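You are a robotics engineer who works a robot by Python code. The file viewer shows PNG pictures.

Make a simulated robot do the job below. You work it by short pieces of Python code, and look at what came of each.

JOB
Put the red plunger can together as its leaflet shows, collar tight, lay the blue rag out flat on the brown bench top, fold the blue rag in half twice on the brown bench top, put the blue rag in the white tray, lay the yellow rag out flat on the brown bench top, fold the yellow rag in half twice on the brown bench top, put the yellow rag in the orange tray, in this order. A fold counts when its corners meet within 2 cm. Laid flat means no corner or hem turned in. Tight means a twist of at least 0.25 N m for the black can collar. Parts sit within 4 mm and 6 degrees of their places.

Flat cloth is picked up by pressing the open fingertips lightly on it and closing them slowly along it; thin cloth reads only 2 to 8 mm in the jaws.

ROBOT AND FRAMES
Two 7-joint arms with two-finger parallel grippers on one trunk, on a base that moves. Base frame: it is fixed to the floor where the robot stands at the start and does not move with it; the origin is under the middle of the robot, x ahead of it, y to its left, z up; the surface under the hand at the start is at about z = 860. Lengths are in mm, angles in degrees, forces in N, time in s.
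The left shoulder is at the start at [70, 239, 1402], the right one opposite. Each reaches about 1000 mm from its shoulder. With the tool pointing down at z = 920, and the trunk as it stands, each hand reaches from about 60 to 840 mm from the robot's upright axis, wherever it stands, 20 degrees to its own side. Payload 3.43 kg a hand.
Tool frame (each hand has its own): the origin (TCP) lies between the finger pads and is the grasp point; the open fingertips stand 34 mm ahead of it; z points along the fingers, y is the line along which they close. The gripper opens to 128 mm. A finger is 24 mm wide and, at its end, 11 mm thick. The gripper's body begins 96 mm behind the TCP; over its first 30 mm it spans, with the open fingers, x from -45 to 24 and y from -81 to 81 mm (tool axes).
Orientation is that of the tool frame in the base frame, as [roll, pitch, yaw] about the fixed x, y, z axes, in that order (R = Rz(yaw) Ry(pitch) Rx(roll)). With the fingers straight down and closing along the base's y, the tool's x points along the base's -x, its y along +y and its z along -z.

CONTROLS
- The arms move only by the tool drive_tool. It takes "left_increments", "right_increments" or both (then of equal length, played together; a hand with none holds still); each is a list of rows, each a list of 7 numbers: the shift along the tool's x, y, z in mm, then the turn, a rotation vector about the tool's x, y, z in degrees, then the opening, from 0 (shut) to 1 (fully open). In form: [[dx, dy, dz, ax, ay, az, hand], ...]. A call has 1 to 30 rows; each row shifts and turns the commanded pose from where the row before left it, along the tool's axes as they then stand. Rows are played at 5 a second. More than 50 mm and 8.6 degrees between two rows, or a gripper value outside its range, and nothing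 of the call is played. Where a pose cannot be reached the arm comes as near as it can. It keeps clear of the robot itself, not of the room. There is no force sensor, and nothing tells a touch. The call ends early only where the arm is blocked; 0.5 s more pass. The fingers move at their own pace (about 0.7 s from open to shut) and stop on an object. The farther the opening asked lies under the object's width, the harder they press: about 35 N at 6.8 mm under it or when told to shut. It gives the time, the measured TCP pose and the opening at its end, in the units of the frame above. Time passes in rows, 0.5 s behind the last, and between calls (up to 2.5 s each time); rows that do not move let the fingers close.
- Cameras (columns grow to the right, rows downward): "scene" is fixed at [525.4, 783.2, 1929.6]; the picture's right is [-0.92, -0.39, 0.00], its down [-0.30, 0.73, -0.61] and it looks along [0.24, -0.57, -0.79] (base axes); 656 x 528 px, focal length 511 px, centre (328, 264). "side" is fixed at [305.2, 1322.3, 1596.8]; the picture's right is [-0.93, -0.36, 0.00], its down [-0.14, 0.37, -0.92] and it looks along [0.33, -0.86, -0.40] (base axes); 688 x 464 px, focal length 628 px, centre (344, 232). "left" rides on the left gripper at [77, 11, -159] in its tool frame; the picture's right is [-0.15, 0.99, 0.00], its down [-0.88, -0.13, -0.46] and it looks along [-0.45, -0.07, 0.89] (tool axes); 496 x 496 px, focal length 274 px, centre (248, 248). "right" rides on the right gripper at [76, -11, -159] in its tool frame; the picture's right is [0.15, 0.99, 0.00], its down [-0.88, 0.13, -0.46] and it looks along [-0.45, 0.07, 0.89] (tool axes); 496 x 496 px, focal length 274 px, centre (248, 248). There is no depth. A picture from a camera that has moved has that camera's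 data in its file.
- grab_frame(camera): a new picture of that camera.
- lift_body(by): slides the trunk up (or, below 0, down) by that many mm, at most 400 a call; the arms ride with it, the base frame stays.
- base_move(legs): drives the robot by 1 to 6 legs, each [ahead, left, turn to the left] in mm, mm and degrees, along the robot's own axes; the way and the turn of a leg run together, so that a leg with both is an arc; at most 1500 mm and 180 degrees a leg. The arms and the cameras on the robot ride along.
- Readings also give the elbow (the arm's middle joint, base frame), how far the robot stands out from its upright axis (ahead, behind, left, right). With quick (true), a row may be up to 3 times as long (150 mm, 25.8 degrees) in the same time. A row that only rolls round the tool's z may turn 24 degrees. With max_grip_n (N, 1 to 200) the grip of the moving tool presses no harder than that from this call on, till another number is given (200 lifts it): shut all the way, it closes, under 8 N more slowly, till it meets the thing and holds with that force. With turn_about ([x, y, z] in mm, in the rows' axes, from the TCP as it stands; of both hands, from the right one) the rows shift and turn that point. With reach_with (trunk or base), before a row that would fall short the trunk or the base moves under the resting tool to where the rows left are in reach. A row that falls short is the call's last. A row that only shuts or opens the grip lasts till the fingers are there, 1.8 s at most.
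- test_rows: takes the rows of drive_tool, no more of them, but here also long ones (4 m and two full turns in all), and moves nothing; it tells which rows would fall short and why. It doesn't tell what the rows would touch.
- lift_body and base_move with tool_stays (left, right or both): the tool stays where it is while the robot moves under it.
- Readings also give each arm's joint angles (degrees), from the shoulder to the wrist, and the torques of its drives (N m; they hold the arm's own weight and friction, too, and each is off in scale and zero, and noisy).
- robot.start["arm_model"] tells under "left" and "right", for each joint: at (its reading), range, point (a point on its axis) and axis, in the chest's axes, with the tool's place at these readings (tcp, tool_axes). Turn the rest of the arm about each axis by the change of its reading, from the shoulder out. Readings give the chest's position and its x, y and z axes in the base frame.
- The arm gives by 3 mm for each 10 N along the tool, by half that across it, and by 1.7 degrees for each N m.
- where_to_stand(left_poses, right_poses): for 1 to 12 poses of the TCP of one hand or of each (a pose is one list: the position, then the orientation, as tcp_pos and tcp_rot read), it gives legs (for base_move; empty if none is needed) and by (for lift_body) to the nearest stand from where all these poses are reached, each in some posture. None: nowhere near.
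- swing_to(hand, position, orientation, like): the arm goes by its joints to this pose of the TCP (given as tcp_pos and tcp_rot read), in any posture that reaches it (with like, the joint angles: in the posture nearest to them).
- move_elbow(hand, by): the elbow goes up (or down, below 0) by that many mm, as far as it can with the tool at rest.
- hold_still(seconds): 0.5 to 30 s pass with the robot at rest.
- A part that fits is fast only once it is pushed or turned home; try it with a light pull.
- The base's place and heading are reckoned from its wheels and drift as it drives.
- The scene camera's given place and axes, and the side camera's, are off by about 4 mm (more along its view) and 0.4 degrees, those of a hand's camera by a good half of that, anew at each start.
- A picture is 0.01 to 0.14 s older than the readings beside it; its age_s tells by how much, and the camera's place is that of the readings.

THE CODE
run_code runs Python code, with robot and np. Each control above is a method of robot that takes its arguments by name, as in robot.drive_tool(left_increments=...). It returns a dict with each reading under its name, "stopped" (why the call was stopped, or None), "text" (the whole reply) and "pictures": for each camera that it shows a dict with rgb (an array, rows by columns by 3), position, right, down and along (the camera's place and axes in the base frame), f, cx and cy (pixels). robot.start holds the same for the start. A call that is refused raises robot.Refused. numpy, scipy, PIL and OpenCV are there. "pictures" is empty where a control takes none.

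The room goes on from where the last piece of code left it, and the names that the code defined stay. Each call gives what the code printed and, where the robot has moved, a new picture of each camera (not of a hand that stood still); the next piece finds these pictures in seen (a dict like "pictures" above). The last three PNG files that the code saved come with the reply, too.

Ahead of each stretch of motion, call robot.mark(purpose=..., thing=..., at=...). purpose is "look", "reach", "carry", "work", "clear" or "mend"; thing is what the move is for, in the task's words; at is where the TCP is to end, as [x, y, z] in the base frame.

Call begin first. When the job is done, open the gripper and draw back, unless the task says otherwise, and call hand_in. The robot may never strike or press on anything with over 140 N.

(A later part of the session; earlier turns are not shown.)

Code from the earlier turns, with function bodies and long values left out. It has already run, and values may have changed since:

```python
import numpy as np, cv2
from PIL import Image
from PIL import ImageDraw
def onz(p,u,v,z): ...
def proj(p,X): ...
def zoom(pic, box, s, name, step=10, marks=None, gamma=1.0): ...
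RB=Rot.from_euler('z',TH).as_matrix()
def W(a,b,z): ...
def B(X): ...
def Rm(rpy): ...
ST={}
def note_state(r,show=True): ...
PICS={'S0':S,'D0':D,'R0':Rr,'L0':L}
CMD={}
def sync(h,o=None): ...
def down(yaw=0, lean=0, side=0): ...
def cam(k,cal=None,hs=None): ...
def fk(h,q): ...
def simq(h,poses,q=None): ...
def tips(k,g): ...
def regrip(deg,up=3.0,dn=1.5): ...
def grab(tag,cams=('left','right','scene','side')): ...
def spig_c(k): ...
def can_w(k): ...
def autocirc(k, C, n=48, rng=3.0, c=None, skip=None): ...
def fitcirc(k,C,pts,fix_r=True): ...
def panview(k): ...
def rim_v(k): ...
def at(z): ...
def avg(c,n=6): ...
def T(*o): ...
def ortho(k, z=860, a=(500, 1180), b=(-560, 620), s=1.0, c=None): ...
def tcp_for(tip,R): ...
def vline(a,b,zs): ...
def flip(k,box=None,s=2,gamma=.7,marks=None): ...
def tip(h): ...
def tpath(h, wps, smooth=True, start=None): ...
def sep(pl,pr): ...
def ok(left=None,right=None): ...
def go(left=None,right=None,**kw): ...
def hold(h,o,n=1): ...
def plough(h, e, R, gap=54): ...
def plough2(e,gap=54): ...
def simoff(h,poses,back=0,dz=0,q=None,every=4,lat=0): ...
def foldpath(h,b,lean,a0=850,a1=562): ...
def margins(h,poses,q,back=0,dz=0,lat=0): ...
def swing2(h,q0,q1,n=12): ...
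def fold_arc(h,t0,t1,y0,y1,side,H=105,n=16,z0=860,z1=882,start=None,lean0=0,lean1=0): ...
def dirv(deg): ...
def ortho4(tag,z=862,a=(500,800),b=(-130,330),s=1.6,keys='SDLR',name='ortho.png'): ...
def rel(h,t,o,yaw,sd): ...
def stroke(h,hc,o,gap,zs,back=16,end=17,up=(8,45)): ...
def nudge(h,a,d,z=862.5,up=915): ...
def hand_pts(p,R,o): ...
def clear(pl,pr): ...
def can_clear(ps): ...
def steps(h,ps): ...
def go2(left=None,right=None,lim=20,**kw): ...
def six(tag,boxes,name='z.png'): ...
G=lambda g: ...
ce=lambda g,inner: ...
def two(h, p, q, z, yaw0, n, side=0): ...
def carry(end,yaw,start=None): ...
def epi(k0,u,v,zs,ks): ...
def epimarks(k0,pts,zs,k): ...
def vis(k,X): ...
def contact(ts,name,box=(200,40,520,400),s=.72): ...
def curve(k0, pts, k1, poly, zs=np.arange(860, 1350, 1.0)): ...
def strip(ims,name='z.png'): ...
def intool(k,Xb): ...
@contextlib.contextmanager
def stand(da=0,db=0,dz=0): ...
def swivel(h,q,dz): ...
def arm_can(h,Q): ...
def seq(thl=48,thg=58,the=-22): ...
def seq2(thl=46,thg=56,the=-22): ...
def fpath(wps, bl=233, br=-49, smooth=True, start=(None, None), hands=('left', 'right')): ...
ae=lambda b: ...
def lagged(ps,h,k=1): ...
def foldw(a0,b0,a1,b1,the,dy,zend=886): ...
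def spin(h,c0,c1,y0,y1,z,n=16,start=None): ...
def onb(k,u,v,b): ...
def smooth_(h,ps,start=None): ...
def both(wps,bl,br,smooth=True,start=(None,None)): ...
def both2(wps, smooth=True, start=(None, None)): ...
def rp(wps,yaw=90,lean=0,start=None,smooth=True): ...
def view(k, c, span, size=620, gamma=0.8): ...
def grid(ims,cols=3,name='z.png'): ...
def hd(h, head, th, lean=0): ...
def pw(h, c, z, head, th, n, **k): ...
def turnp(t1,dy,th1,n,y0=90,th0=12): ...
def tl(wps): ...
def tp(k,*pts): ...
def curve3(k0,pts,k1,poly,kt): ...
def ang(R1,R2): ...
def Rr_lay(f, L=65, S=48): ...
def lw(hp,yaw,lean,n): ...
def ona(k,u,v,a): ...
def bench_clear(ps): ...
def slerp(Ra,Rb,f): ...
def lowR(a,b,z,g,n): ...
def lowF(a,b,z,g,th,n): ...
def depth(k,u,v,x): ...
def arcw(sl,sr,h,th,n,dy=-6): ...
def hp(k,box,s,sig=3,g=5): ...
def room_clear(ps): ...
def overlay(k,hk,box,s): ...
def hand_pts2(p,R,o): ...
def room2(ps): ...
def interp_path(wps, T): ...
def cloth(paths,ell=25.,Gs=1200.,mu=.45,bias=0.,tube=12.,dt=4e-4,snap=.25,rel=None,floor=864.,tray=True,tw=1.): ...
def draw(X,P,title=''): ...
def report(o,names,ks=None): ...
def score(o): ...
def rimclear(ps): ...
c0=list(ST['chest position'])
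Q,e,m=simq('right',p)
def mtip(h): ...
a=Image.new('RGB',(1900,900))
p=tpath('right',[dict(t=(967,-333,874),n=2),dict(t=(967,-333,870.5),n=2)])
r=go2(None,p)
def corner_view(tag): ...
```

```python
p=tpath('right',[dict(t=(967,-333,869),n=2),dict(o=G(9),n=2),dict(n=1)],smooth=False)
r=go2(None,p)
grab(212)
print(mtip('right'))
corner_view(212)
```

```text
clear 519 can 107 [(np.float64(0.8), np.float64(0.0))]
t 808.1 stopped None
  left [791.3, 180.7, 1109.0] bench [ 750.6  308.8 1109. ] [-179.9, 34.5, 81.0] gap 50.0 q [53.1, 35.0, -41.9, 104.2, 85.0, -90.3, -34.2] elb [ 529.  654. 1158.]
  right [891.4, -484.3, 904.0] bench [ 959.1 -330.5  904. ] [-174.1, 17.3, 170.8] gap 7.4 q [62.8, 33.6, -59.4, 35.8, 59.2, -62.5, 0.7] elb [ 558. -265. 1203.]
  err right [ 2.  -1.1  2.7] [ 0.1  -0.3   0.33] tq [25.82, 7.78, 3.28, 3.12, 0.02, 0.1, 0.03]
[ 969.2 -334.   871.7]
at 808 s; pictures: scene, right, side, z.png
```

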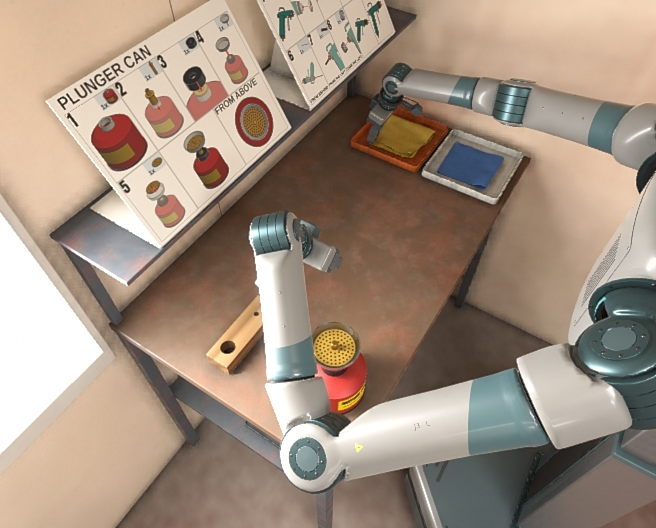

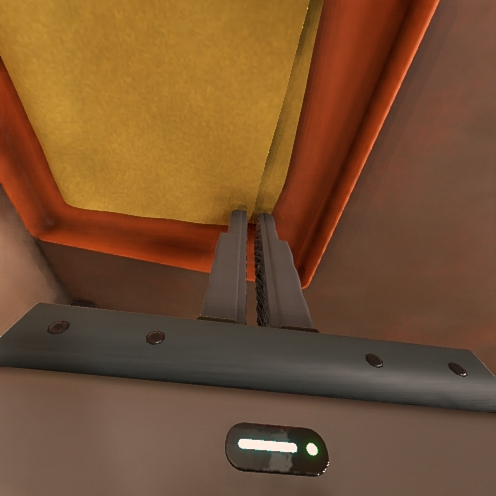

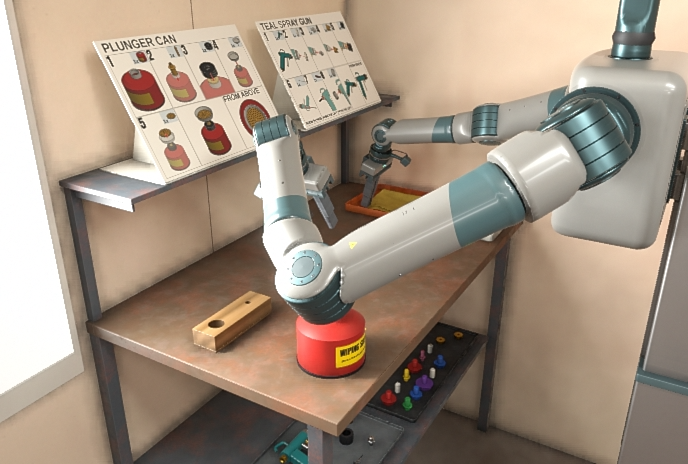

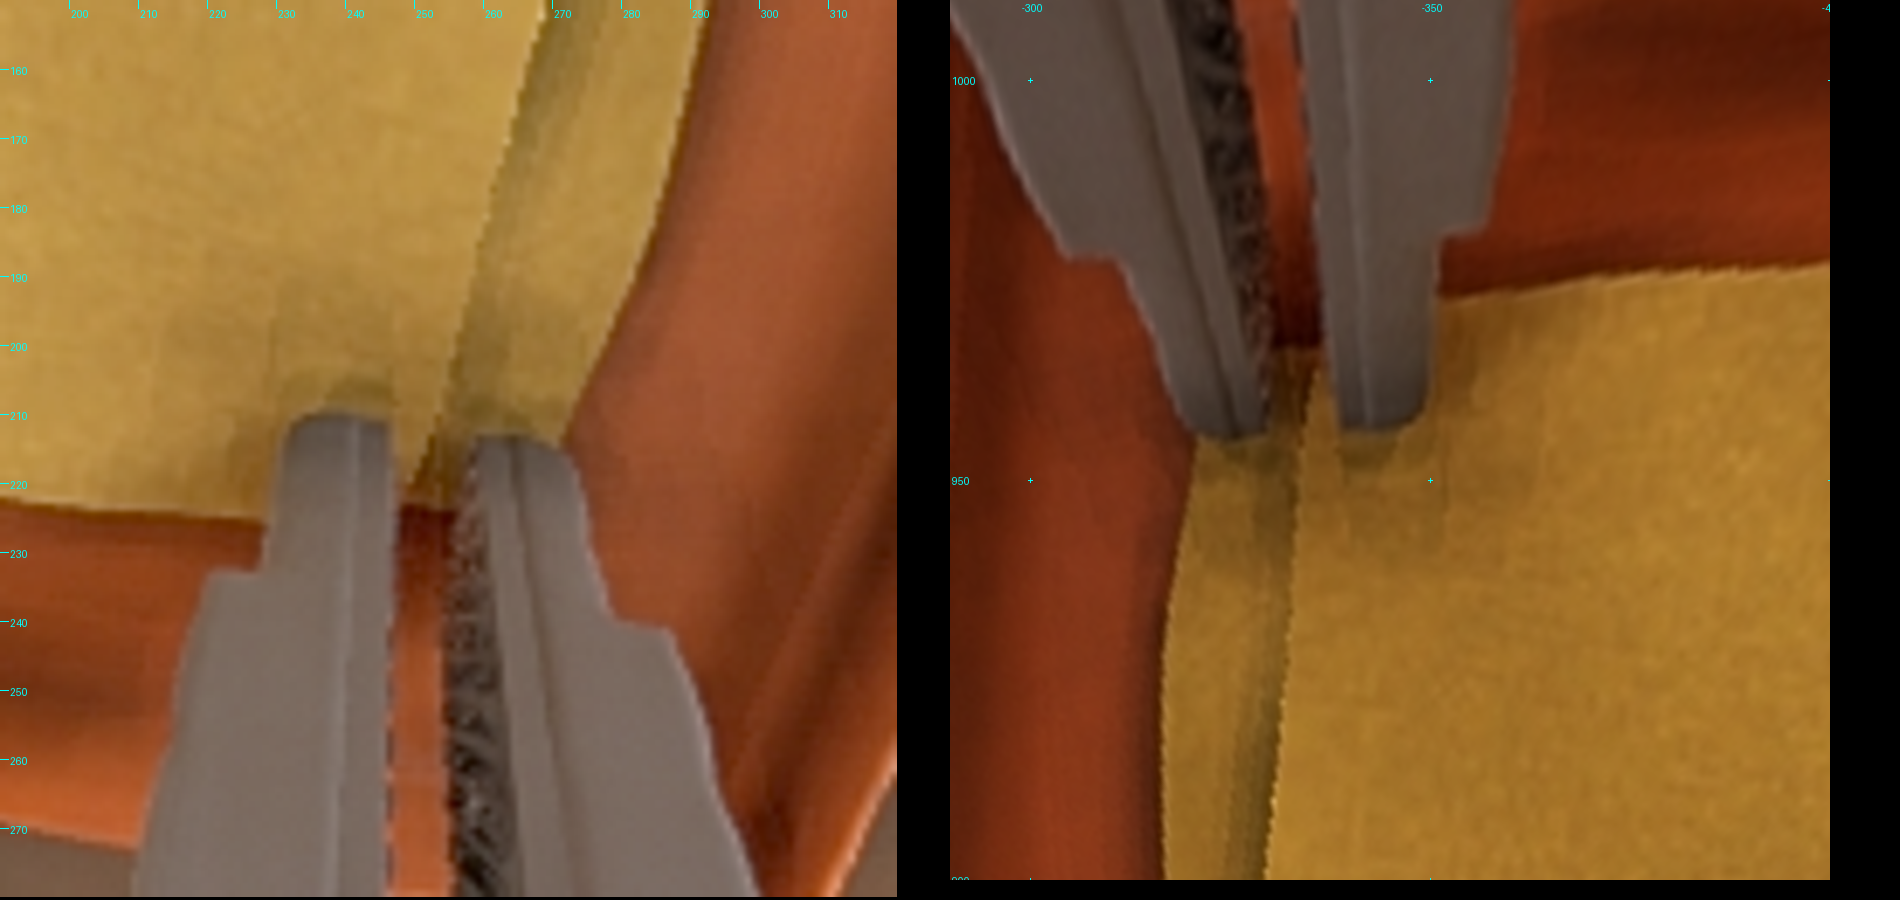

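```python
p=tpath('right',[dict(o=G(4.3),n=1),dict(n=2)],smooth=False)
r=go2(None,p)
grab(213)
p=tpath('right',[dict(t=(967,-333,876),n=2),dict(t=(950,-333,900),R=down(0,17,3),o=G(30),n=2),dict(t=(930,-333,918),R=down(0,17,0),o=G(64),n=2)])
p=lagged(p,'right')
robot.mark(purpose='clear',thing='yellow rag',at=[float(x) for x in p[-1][0]])
r=go2(None,p)
grab(214)
a=Image.new('RGB',(1900,900))
a.paste(ortho('R213',870,a=(900,1010),b=(-400,-290),s=8),(0,0))
a.paste(ortho('R214',870,a=(790,1010),b=(-500,-290),s=4),(950,0))
a.save('z.png')
```

```text
clear 519 can 107 [(np.float64(0.0), np.float64(0.0))]
t 809.3 stopped None
  left [791.0, 180.1, 1107.5] bench [ 750.4  308.2 1107.5] [-179.9, 34.5, 81.0] gap 50.0 q [53.1, 35.1, -41.9, 104.3, 85.0, -90.3, -34.2] elb [ 529.  654. 1158.]
  right [891.5, -483.8, 904.0] bench [ 959.1 -330.   904. ] [-174.2, 17.4, 170.8] gap 3.8 q [62.8, 33.6, -59.3, 35.9, 59.3, -62.5, 0.6] elb [ 558. -265. 1203.]
  err right [ 2.  -0.6  2.7] [ 0.19 -0.4   0.36] tq [26.65, 8.6, 3.37, 1.54, -0.22, 0.16, -0.09]
clear 519 can 107 [(np.float64(14.8), np.float64(1.5))]
t 811.2 stopped None
  left [791.0, 180.8, 1109.3] bench [ 750.3  308.9 1109.3] [-179.9, 34.5, 81.0] gap 50.0 q [53.1, 35.1, -41.9, 104.3, 85.1, -90.3, -34.2] elb [ 529.  654. 1158.]
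  right [852.5, -480.6, 949.8] bench [ 920.1 -333.3  949.8] [-179.9, 17.2, 170.8] gap 63.4 q [59.8, 44.0, -55.5, 54.5, 64.3, -69.9, 4.2] elb [ 511. -331. 1207.]
  err right [ 0.1 -0.3 -0.7] [-0.1  -0.2   0.27] tq [27.29, 12.56, 7.3, 3.85, -0.05, 0.53, -0.05]
at 811 s; pictures: scene, right, side, z.png
```

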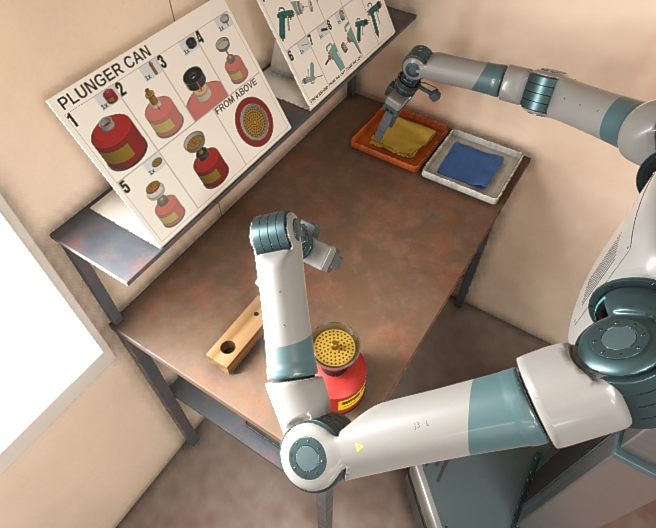

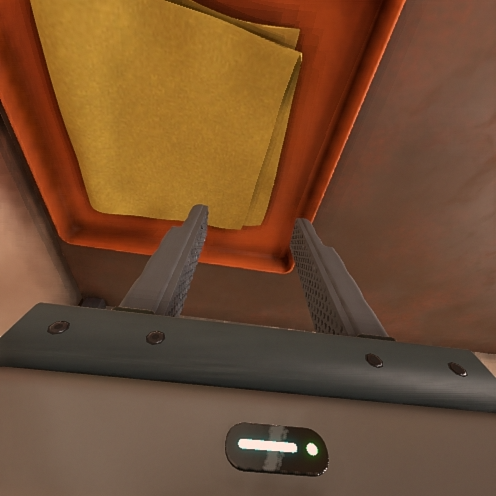

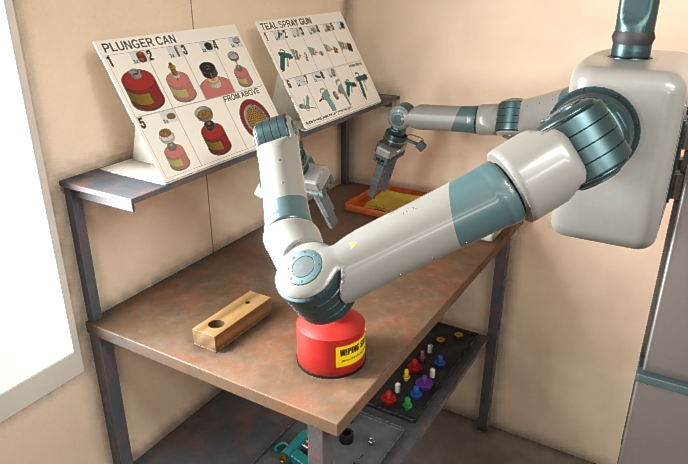

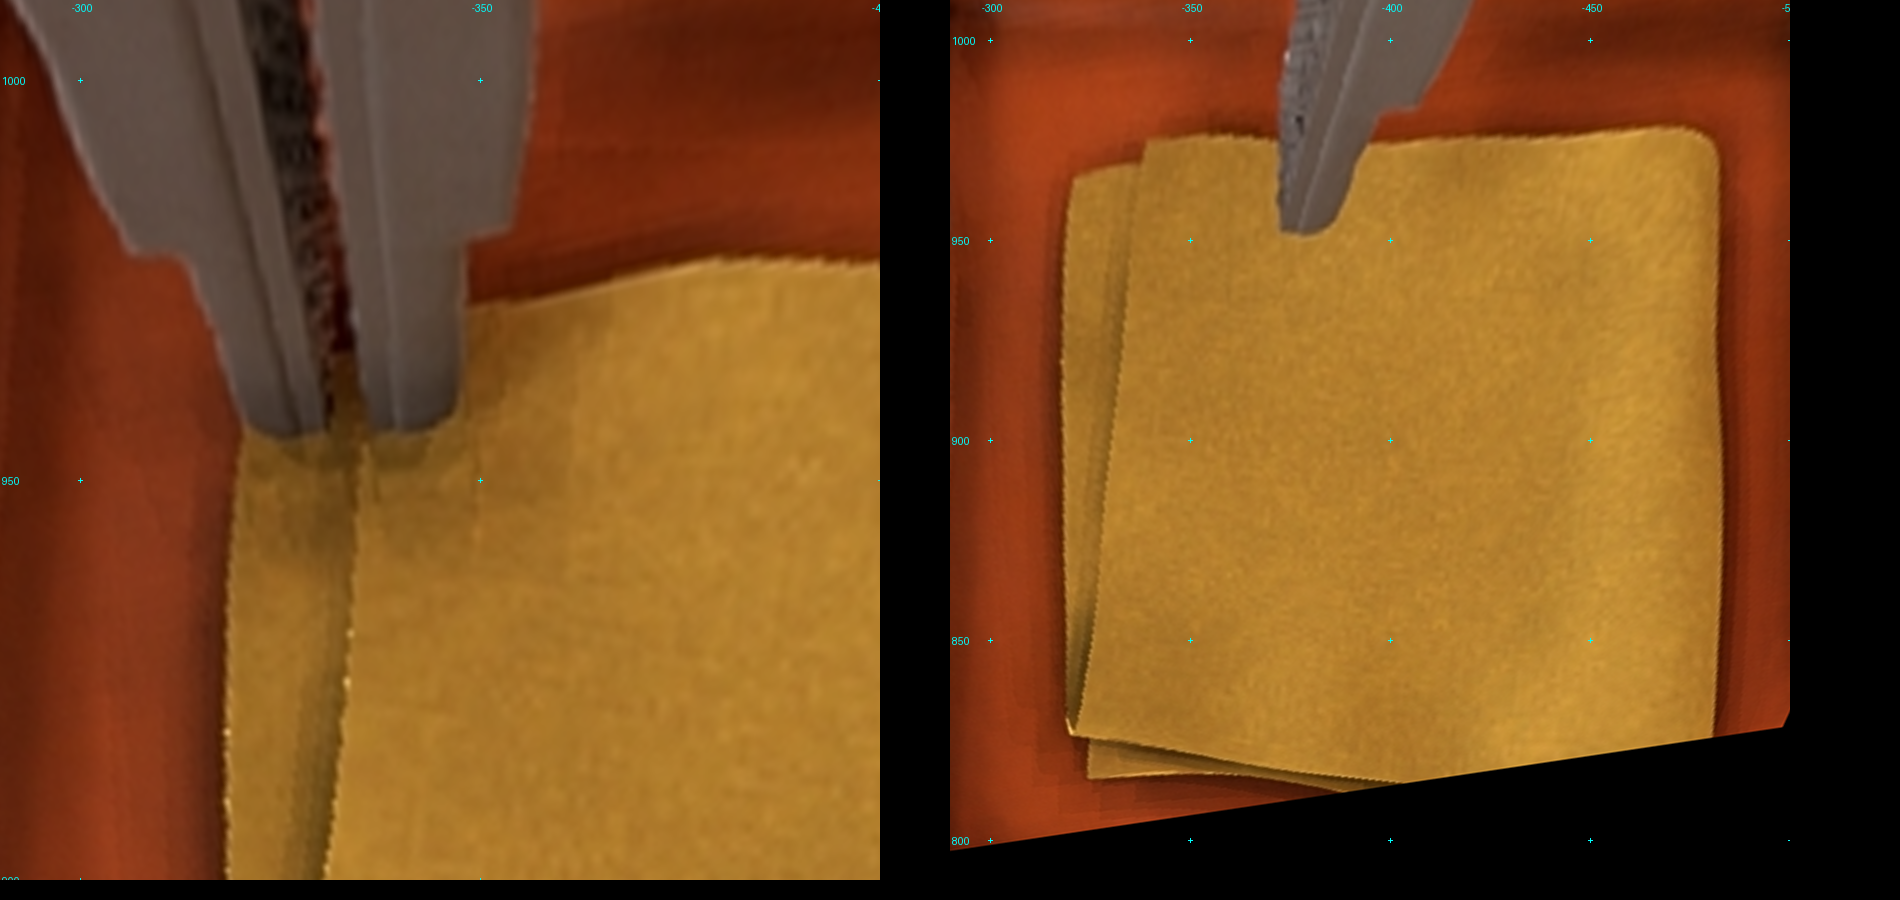

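```python
a=Image.new('RGB',(1900,1300))
a.paste(zoom(PICS['R214'],(250,15,320,95),8,None,gamma=.7),(0,0))
a.paste(zoom(PICS['R209'],(245,0,315,80),8,None,gamma=.7),(600,0))
a.paste(zoom(PICS['R208'],(215,230,285,300),9,None,gamma=.7),(1200,0))
a.paste(zoom(PICS['S214'],(390,135,425,165),20,None,gamma=.7),(0,660))
a.paste(zoom(PICS['R214'],(215,185,285,245),9,None,gamma=.7),(720,660))
a.paste(zoom(PICS['S208'],(364,128,390,156),20,None,gamma=.7),(1370,660))
a.save('z.png')
```

```text
at 811 s; pictures: z.png
```

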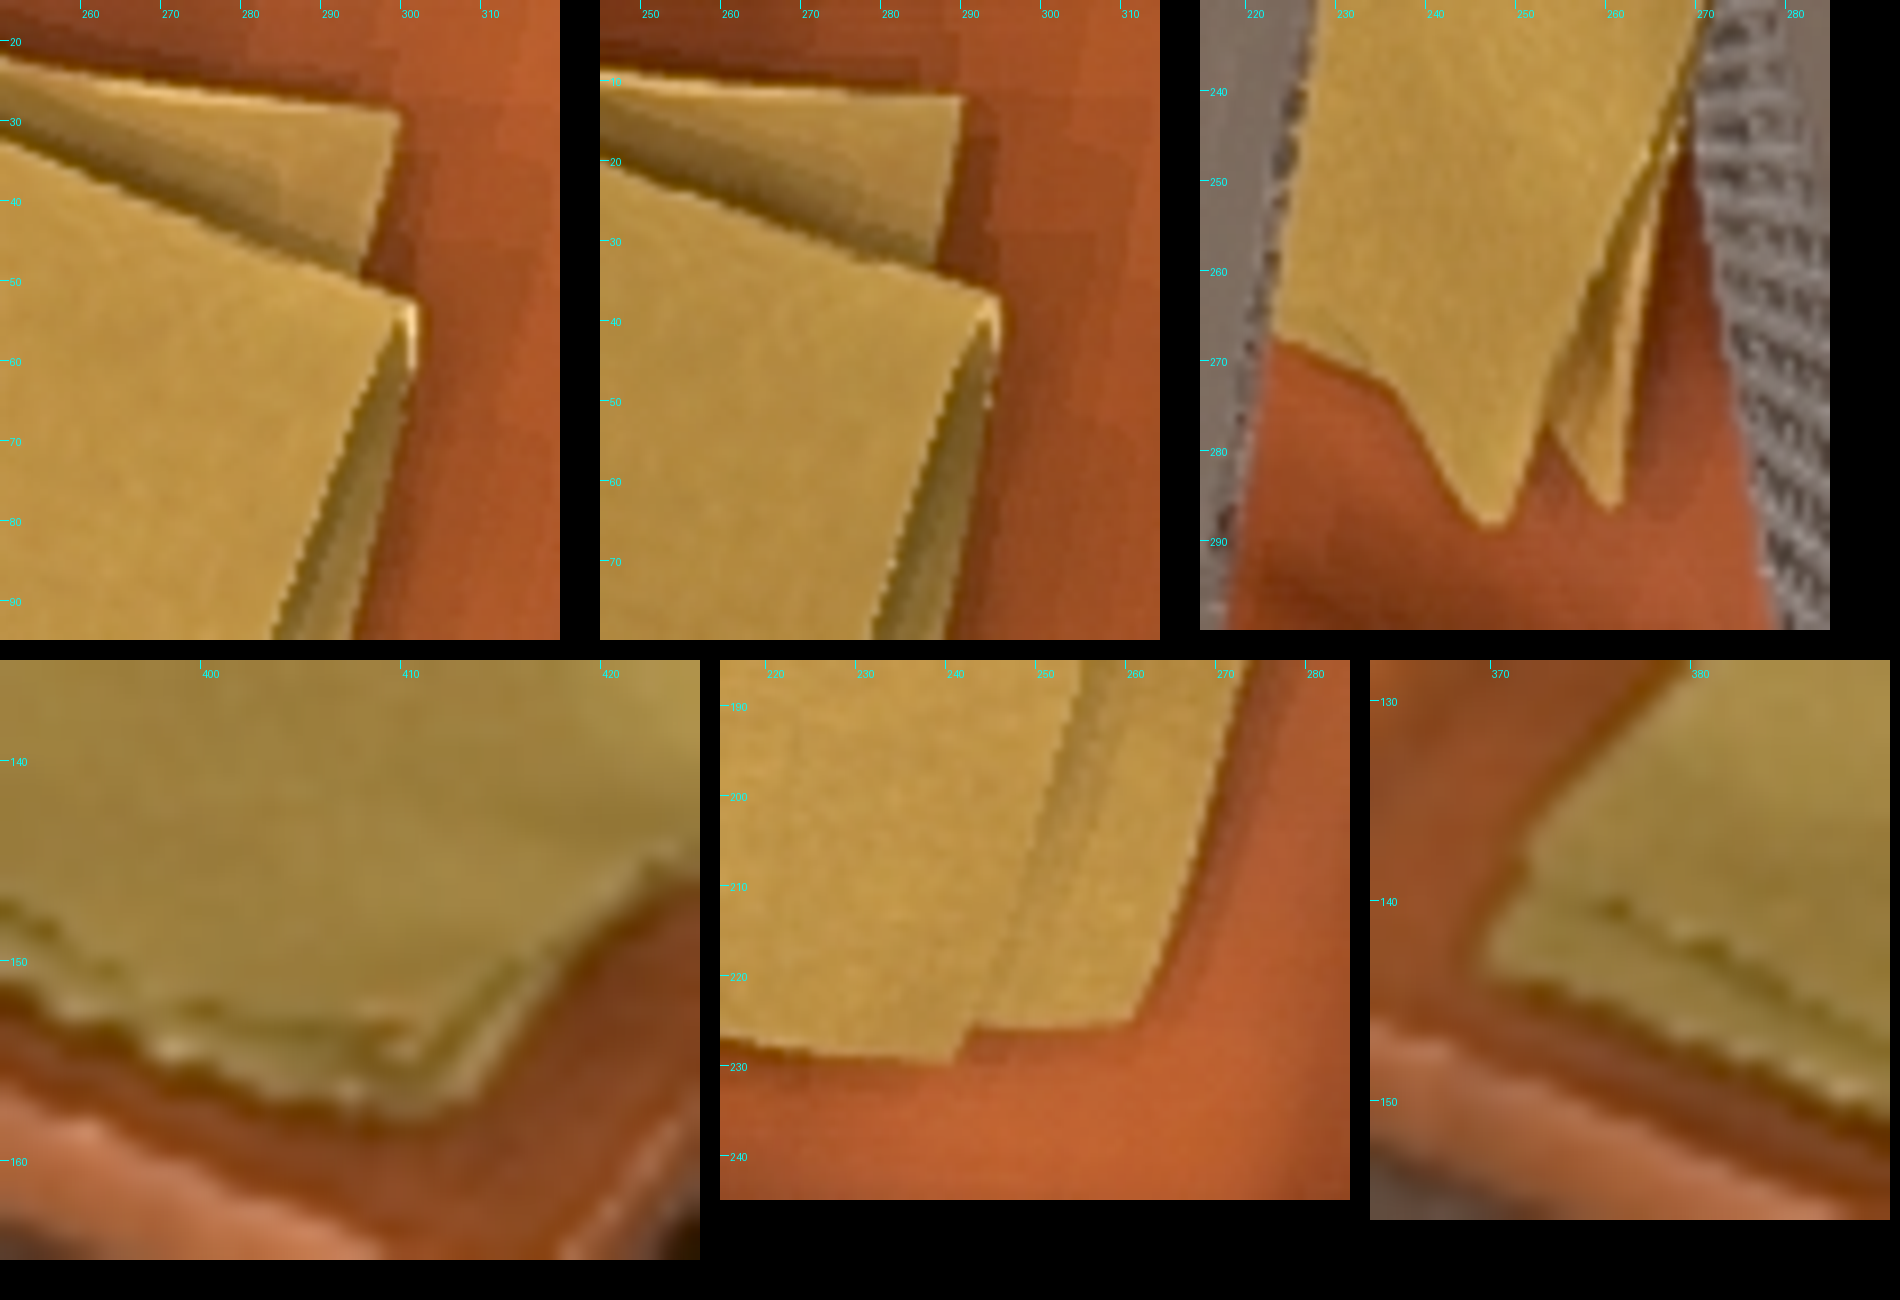

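```python
print('upper crease',T(('R214',301,52.5),('R209',294,37),('R208',247.5,288.5)),T(('R214',301,52.5),('S214',409.5,152.5)))
print('lower crease',T(('R214',299.7,29),('R209',290.3,12),('R208',260.7,286.5)),T(('R214',299.7,29),('S214',413.5,156.5)))
for k,pts in(('R214',[(240.7,229.7),(260.7,224.8)]),('R209',[(233,226.3),(257,223)])):
    for z in(869,871,873): print(k,z,[B(onz(cam(k),u,v,z)).round(1).tolist()[:2] for u,v in pts])
a=Image.new('RGB',(1900,1250))
a.paste(zoom(PICS['R208'],(135,80,320,300),4.6,None,gamma=.7),(0,0))
a.paste(zoom(PICS['R214'],(20,0,310,240),3.5,None,gamma=.7),(870,0))
a.paste(zoom(PICS['D214'],(340,180,430,222),9,None,gamma=.7),(870,850))
a.save('z.png')
```

```text
upper crease (array([ 823.9, -322.7,  888.3]), [0.4, 0.6, 0.5]) (array([ 827.3, -322.3,  888.8]), [3.7, 3.7])
lower crease (array([ 814.5, -326. ,  880.4]), [0.3, 0.4, 0.5]) (array([ 815.9, -325.1,  877.2]), [1.3, 1.3])
R214 869 [[975.8, -339.1], [966.0, -320.7]]
R214 871 [[974.1, -339.2], [964.4, -321.0]]
R214 873 [[972.4, -339.3], [962.8, -321.2]]
R209 869 [[975.8, -341.5], [967.8, -319.3]]
R209 871 [[974.2, -341.5], [966.3, -319.5]]
R209 873 [[972.6, -341.5], [964.8, -319.7]]
at 811 s; pictures: z.png
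```

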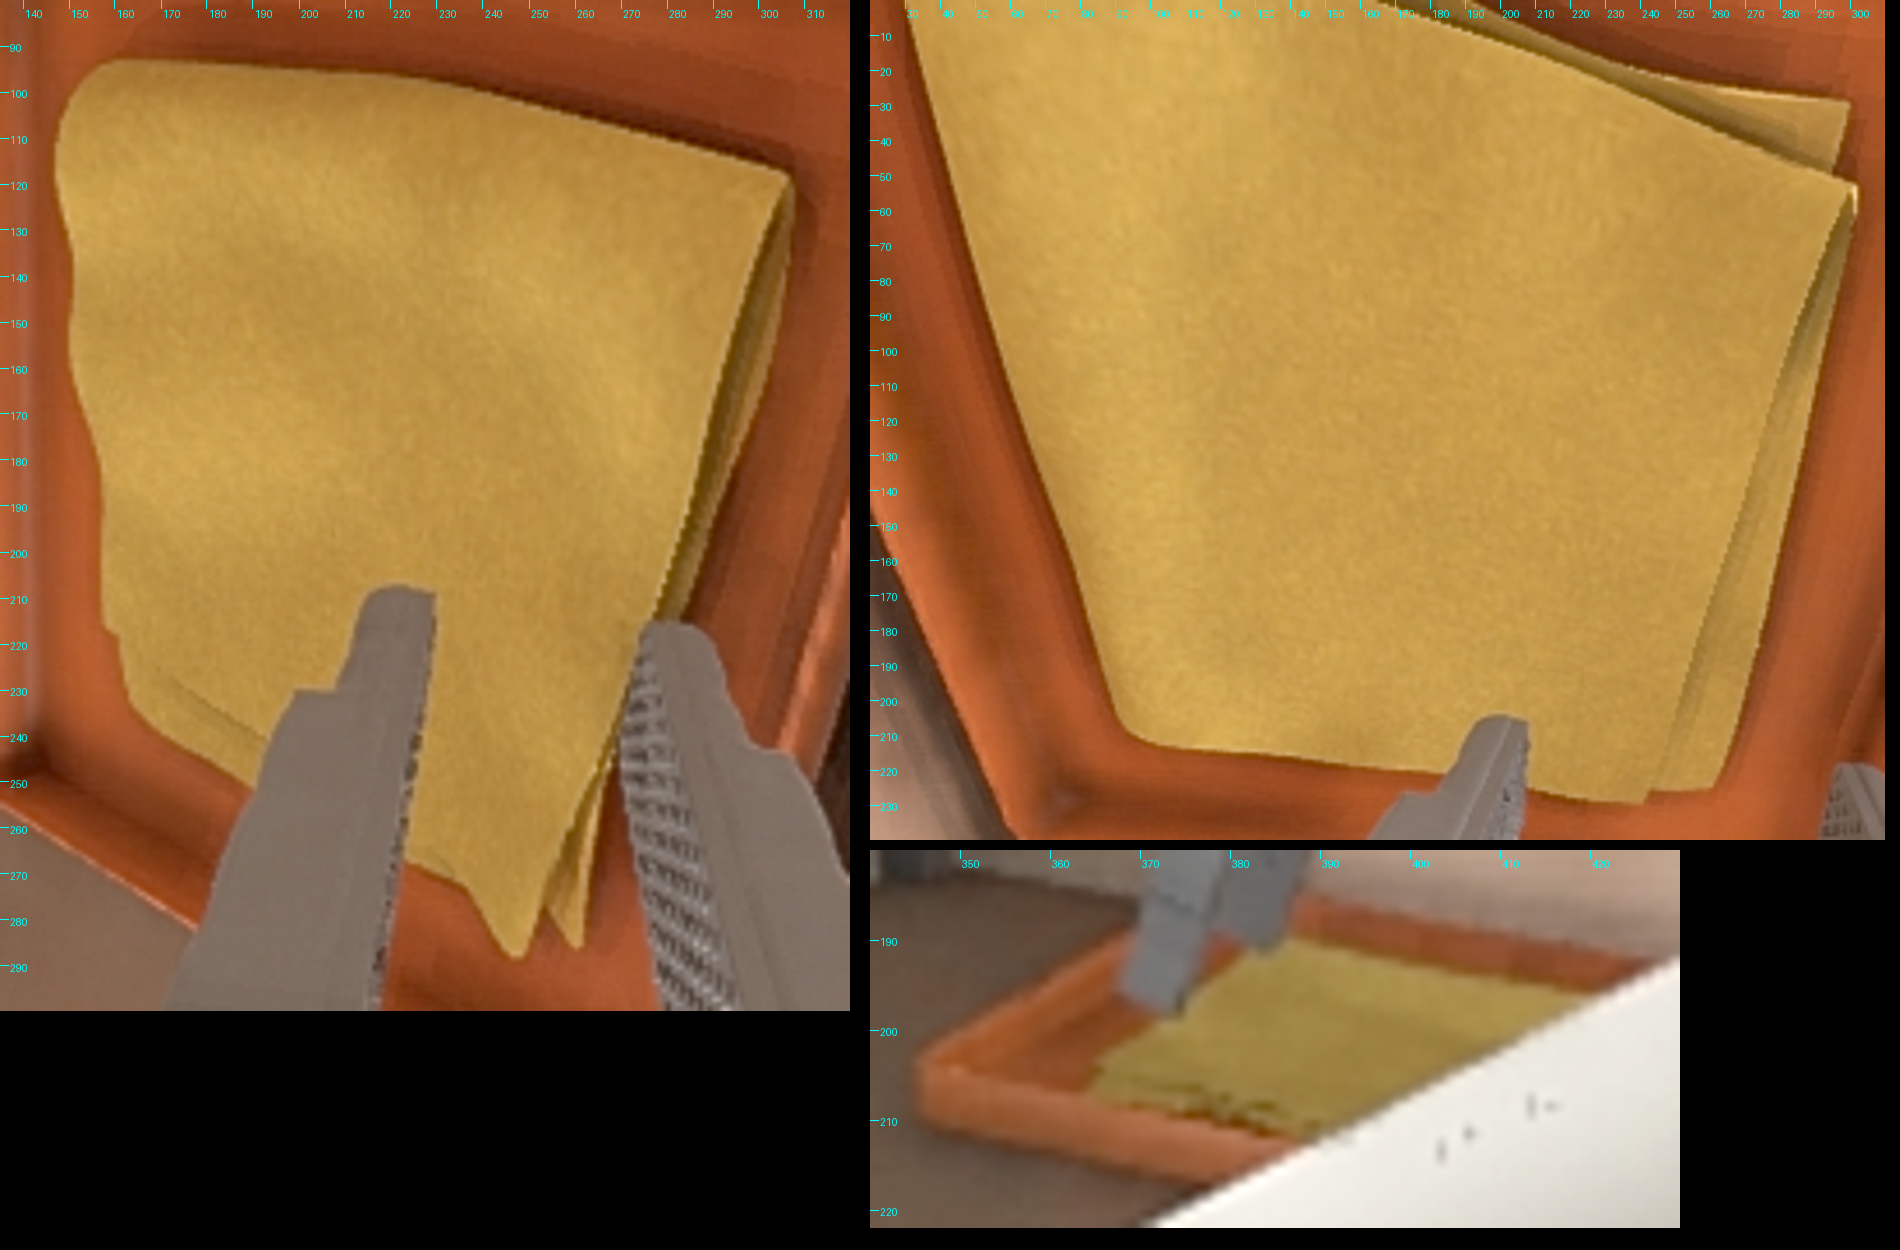

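```python
ims=[ortho('R%d'%t,870,a=(830,1000),b=(-500,-300),s=3.15) for t in(209,210,211,212,213,214)]
grid(ims,3,'z.png')
def edge_profile(tag,z=870):
    im=np.array(ortho('R%d'%tag,z,a=(830,1000),b=(-500,-300),s=4)).astype(float);y=im[...,1]/(im[...,0]+1)>.6
    y&=im[...,2]/(im[...,0]+1)<.45
    out=[]
    for a in(945,925,900,875,850):
        row=y[int((1000-a)*4)+8];idx=np.nonzero(row[30:-10])[0]+30
        out.append((a-2,round(-300-idx.min()/4,1),round(-300-idx.max()/4,1)))
    return out
for t in(209,210,211,212,213,214): print(t,edge_profile(t))
```

```text
209 [(943, np.float64(-318.0), np.float64(-480.5)), (923, np.float64(-318.0), np.float64(-480.2)), (898, np.float64(-317.5), np.float64(-480.0)), (873, np.float64(-318.0), np.float64(-481.2)), (848, np.float64(-318.8), np.float64(-480.5))]
210 [(943, np.float64(-319.0), np.float64(-483.5)), (923, np.float64(-318.8), np.float64(-482.2)), (898, np.float64(-318.2), np.float64(-481.5)), (873, np.float64(-318.5), np.float64(-482.8)), (848, np.float64(-319.5), np.float64(-393.2))]
211 [(943, np.float64(-318.0), np.float64(-483.0)), (923, np.float64(-317.8), np.float64(-482.0)), (898, np.float64(-318.0), np.float64(-481.8)), (873, np.float64(-318.5), np.float64(-480.2)), (848, np.float64(-319.0), np.float64(-395.0))]
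212 [(943, np.float64(-319.0), np.float64(-482.8)), (923, np.float64(-316.5), np.float64(-482.8)), (898, np.float64(-317.0), np.float64(-483.5)), (873, np.float64(-317.2), np.float64(-480.0)), (848, np.float64(-318.2), np.float64(-391.5))]
213 [(943, np.float64(-319.2), np.float64(-483.8)), (923, np.float64(-318.2), np.float64(-483.5)), (898, np.float64(-318.5), np.float64(-483.8)), (873, np.float64(-318.5), np.float64(-478.8)), (848, np.float64(-319.0), np.float64(-388.0))]
214 [(943, np.float64(-318.2), np.float64(-481.5)), (923, np.float64(-318.0), np.float64(-481.0)), (898, np.float64(-318.2), np.float64(-482.5)), (873, np.float64(-318.5), np.float64(-482.8)), (848, np.float64(-319.2), np.float64(-481.8))]
at 811 s; pictures: z.png
```

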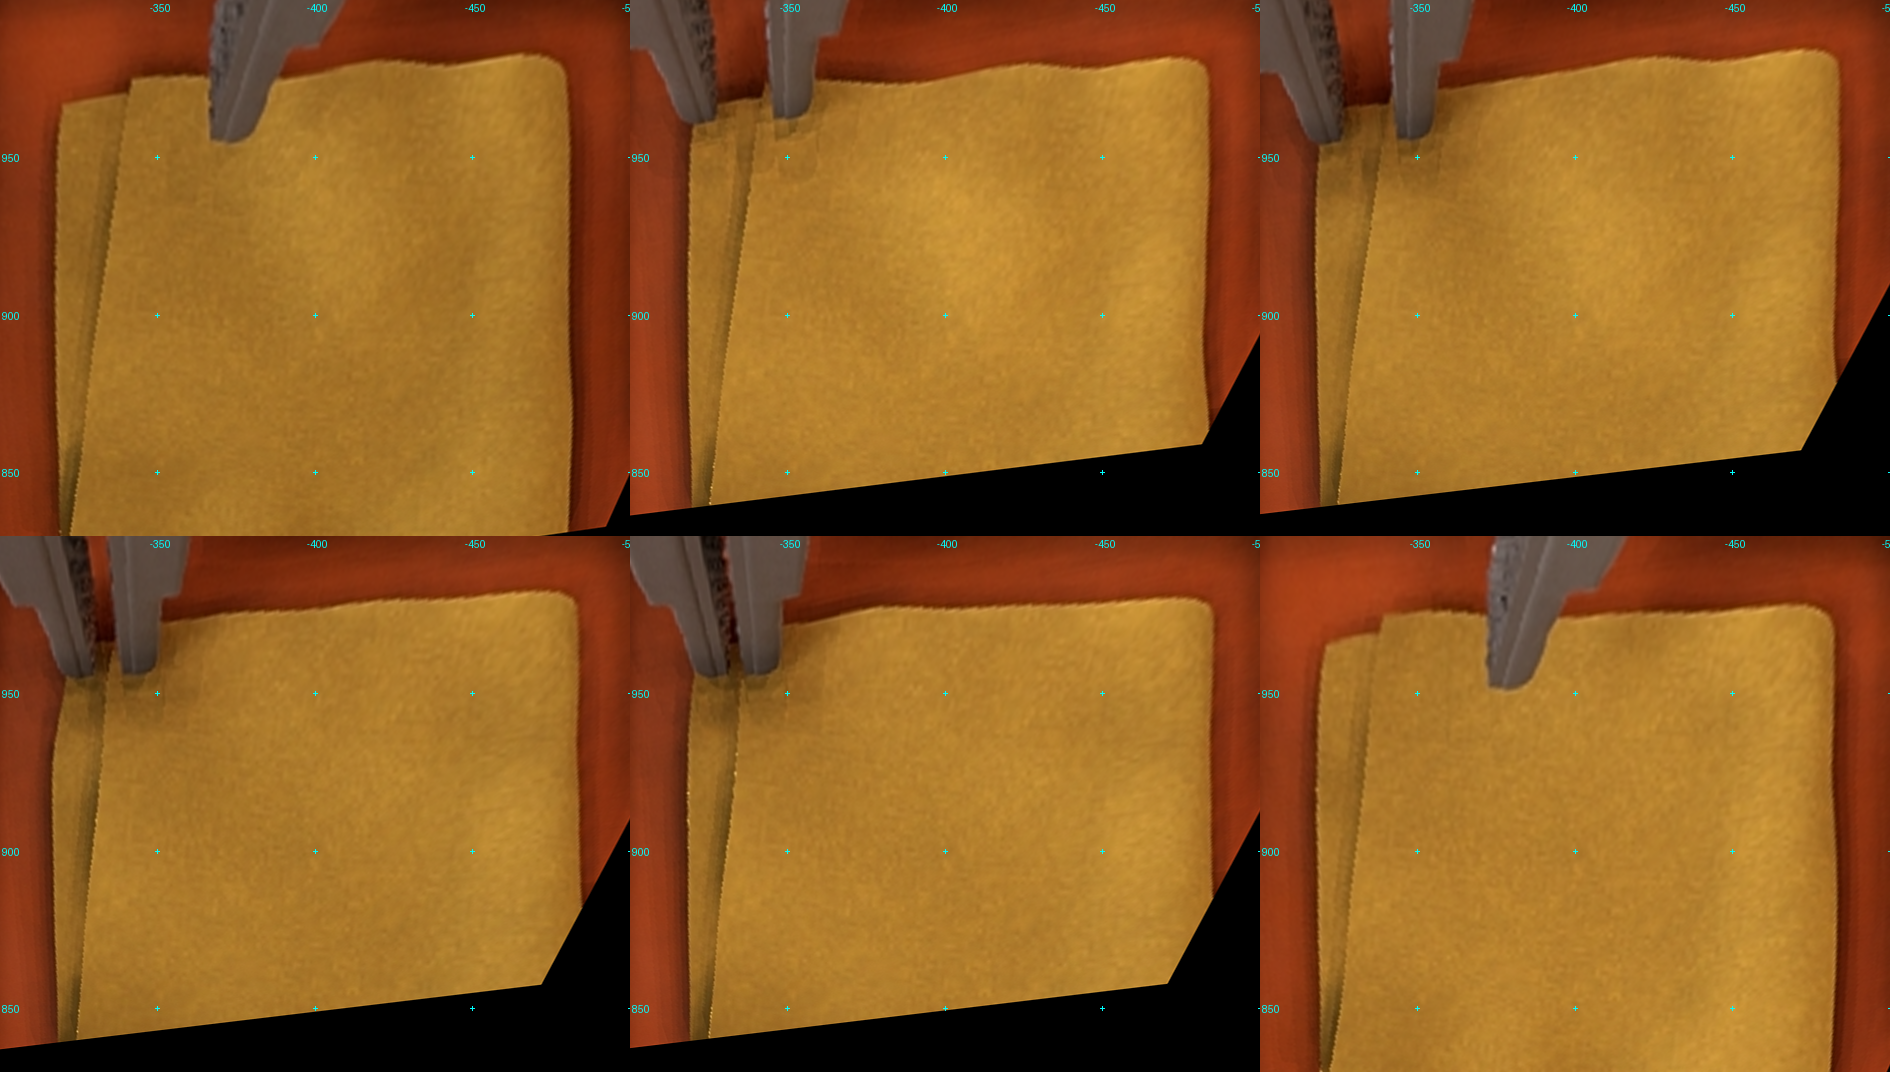

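```python
ims=[view('R190',(655,38,870),80,size=620),view('R190',(795,28,866),80,size=620),view('R191',(495,0,866),80,size=620),view('R191',(630,-15,866),80,size=620),view('R189',(655,38,870),80,size=620),view('R187',(655,38,875),100,size=620)]
grid(ims,3,'z.png')
ims=[view(k,c,110,size=620,gamma=.6) for k,c in[('S204',(858,-330,905)),('S203',(858,-330,905)),('S202',(960,-330,880)),('R198',(640,130,870)),('L198',(640,130,870)),('D198',(640,130,870))] if k in PICS]
grid(ims,3,'z2.png')
```

```text
at 811 s; pictures: z.png, z2.png
```

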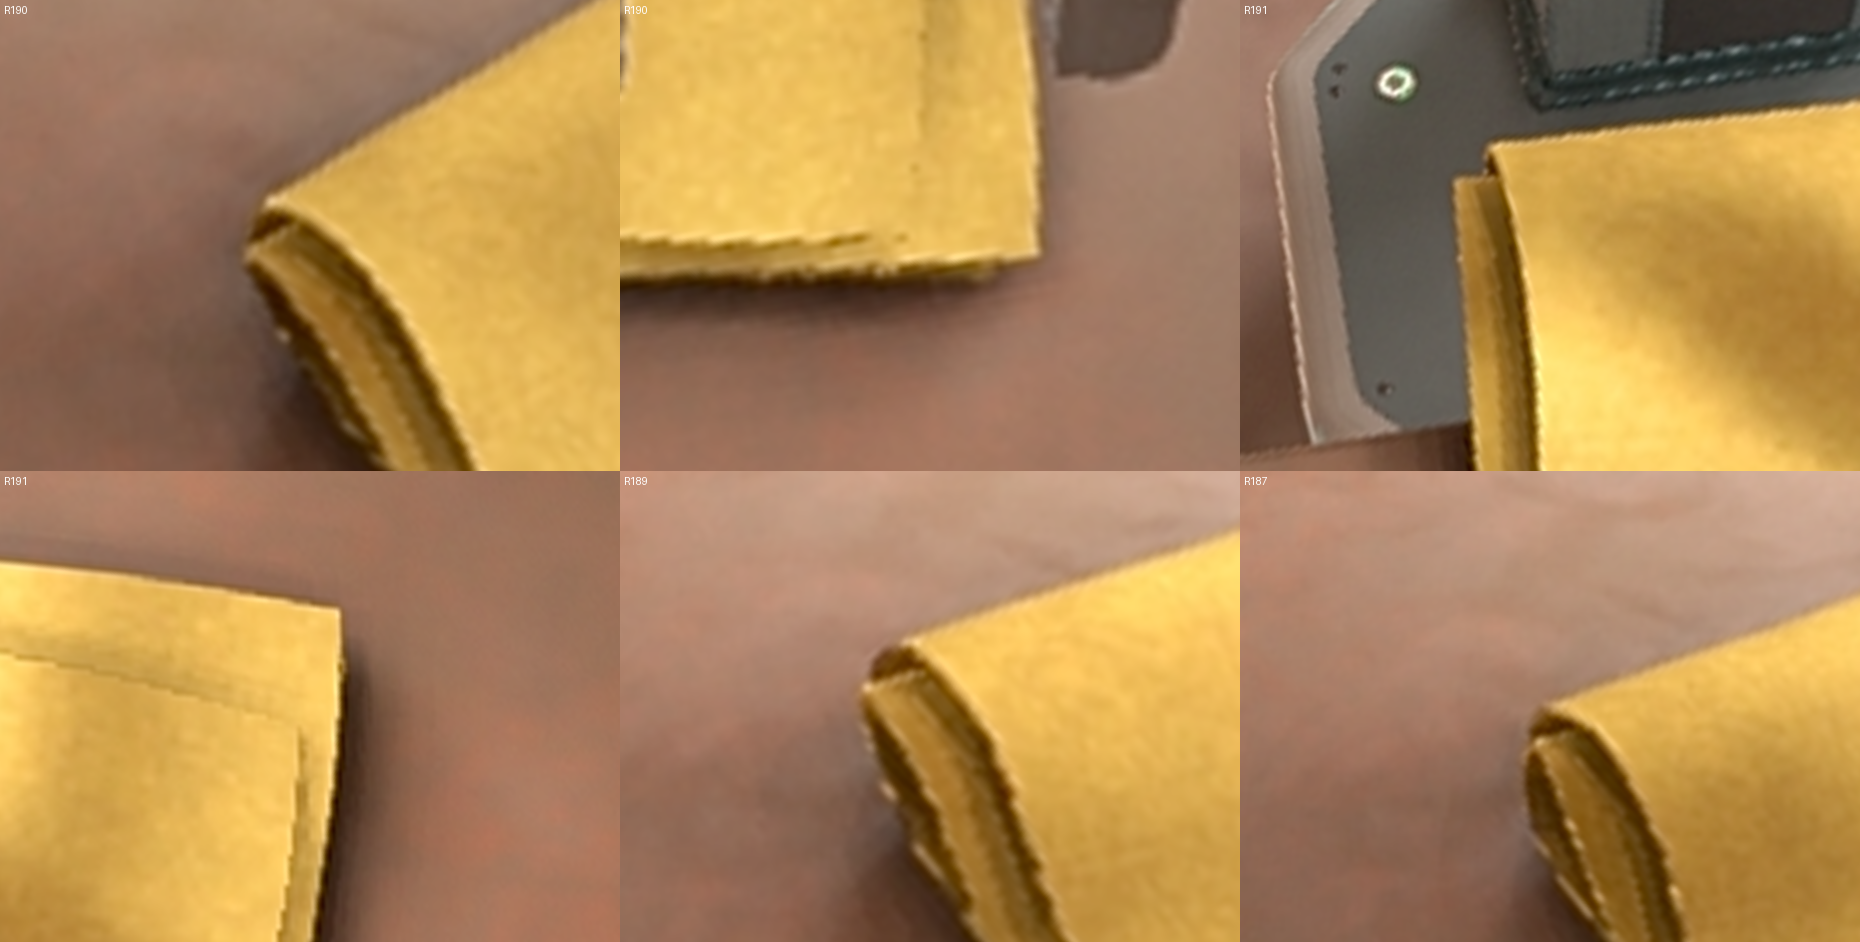

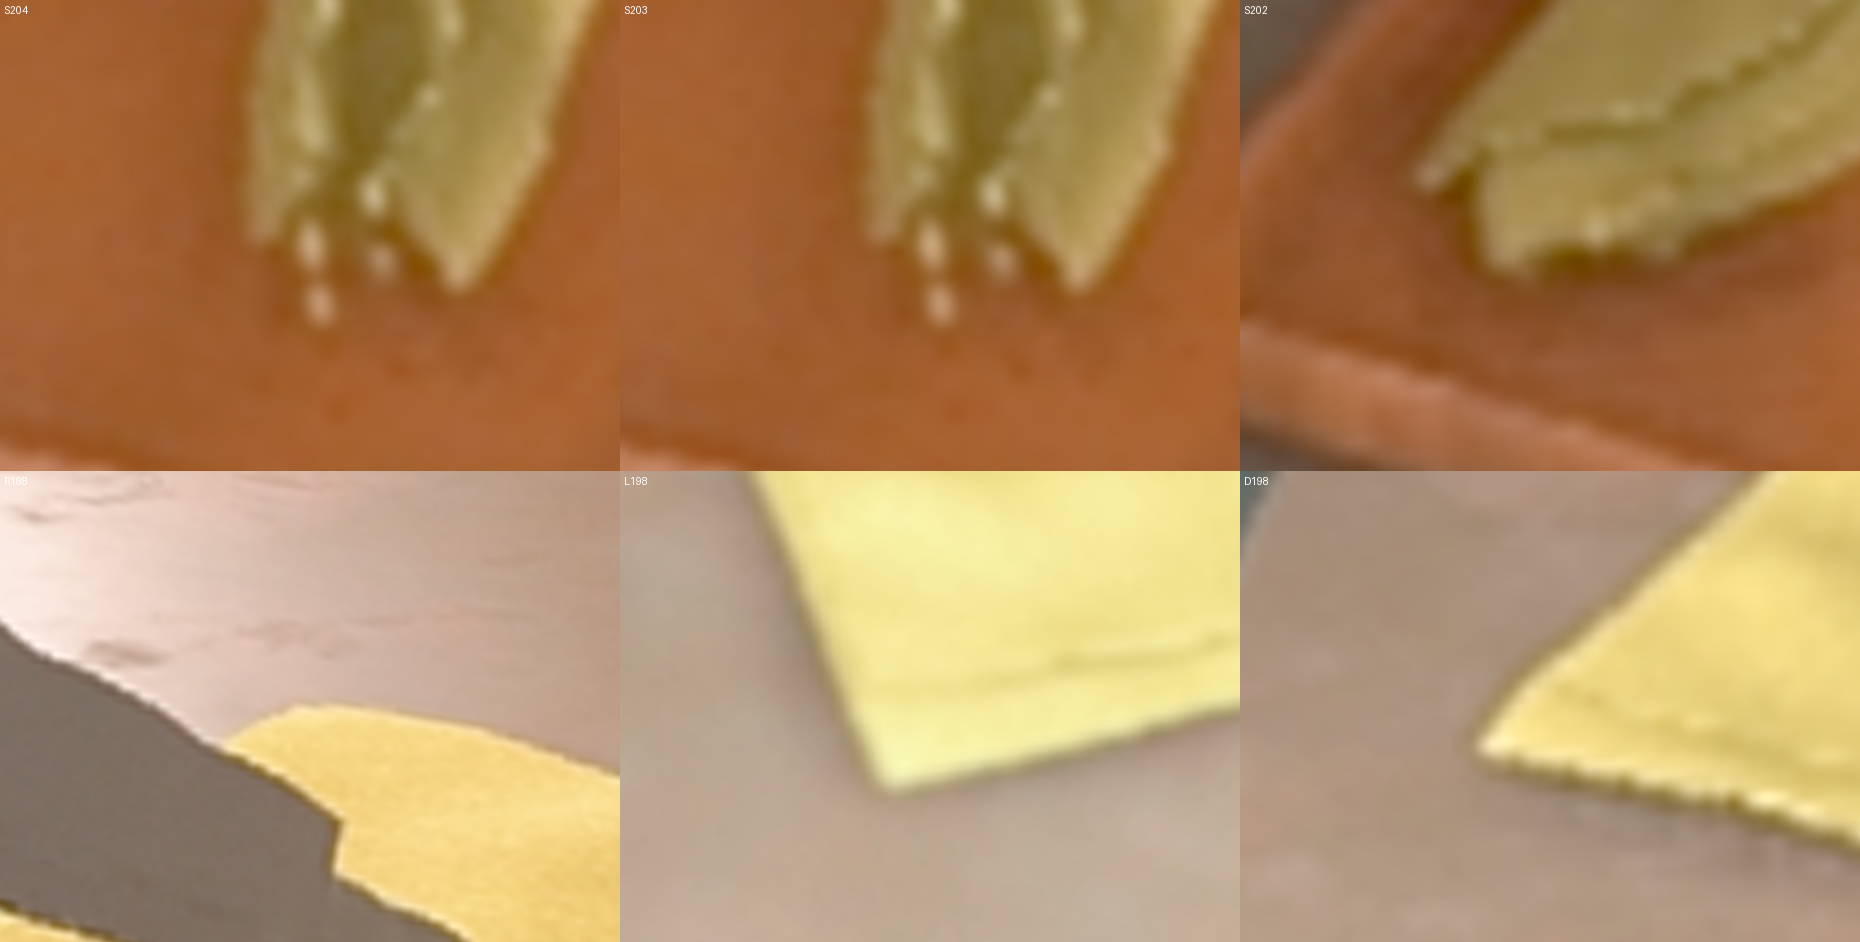

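```python
aa=np.arange(985,815,-.1)
b1=np.interp(aa,[824,835,850,875,900,925,950,971,985],[-322.5,-324,-326,-329,-331.5,-333.7,-336.5,-339.3,-341])
b2=np.interp(aa,[824,850,900,940,955,965,985],[-322,-319.5,-318.3,-318.2,-319.3,-320.9,-321])
def curtain(k,bb,rgb=None,z0=858,z1=895):
    c=cam(k);zz=np.arange(z1,z0,-.2)
    P=np.stack([aa[None]+0*zz[:,None],bb[None]+0*zz[:,None],zz[:,None]+0*aa[None]],-1)@RB.T;uv=proj(c,P).astype(np.float32)-.5
    im=cv2.remap((c['rgb'] if rgb is None else rgb).astype(np.float32),uv[...,0],uv[...,1],cv2.INTER_CUBIC)
    im=Image.fromarray(np.clip((im-40)*1.9,0,255).astype(np.uint8));d=ImageDraw.Draw(im)
    for z in range(860,895,5):
        d.text((0,(z1-z)*5-5),str(z),fill=(0,255,255))
        for a in range(820,990,10): d.point(((985-a)*10,(z1-z)*5),fill=(0,255,255));d.point(((985-a)*10+1,(z1-z)*5),fill=(0,255,255))
    for a in range(820,990,10): d.text(((985-a)*10-8,0),str(a),fill=(0,255,255))
    return im
fr=[robot.grab_frame(camera='scene')['pictures']['scene']['rgb'].astype(float) for _ in range(6)];Sm=np.mean(fr,0)
fr=[robot.grab_frame(camera='side')['pictures']['side']['rgb'].astype(float) for _ in range(6)];Dm=np.mean(fr,0)
ims=[curtain('S214',b1,Sm),curtain('S214',b2,Sm),curtain('S208',b1-2*np.clip((aa-850)/100,0,1)),curtain('D214',b1,Dm),curtain('D214',b2,Dm)]
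o=Image.new('RGB',(1700,190*len(ims)))
for i,im in enumerate(ims): o.paste(im,(0,190*i))
o.save('z.png')
```

```text
at 811 s; pictures: z.png
```

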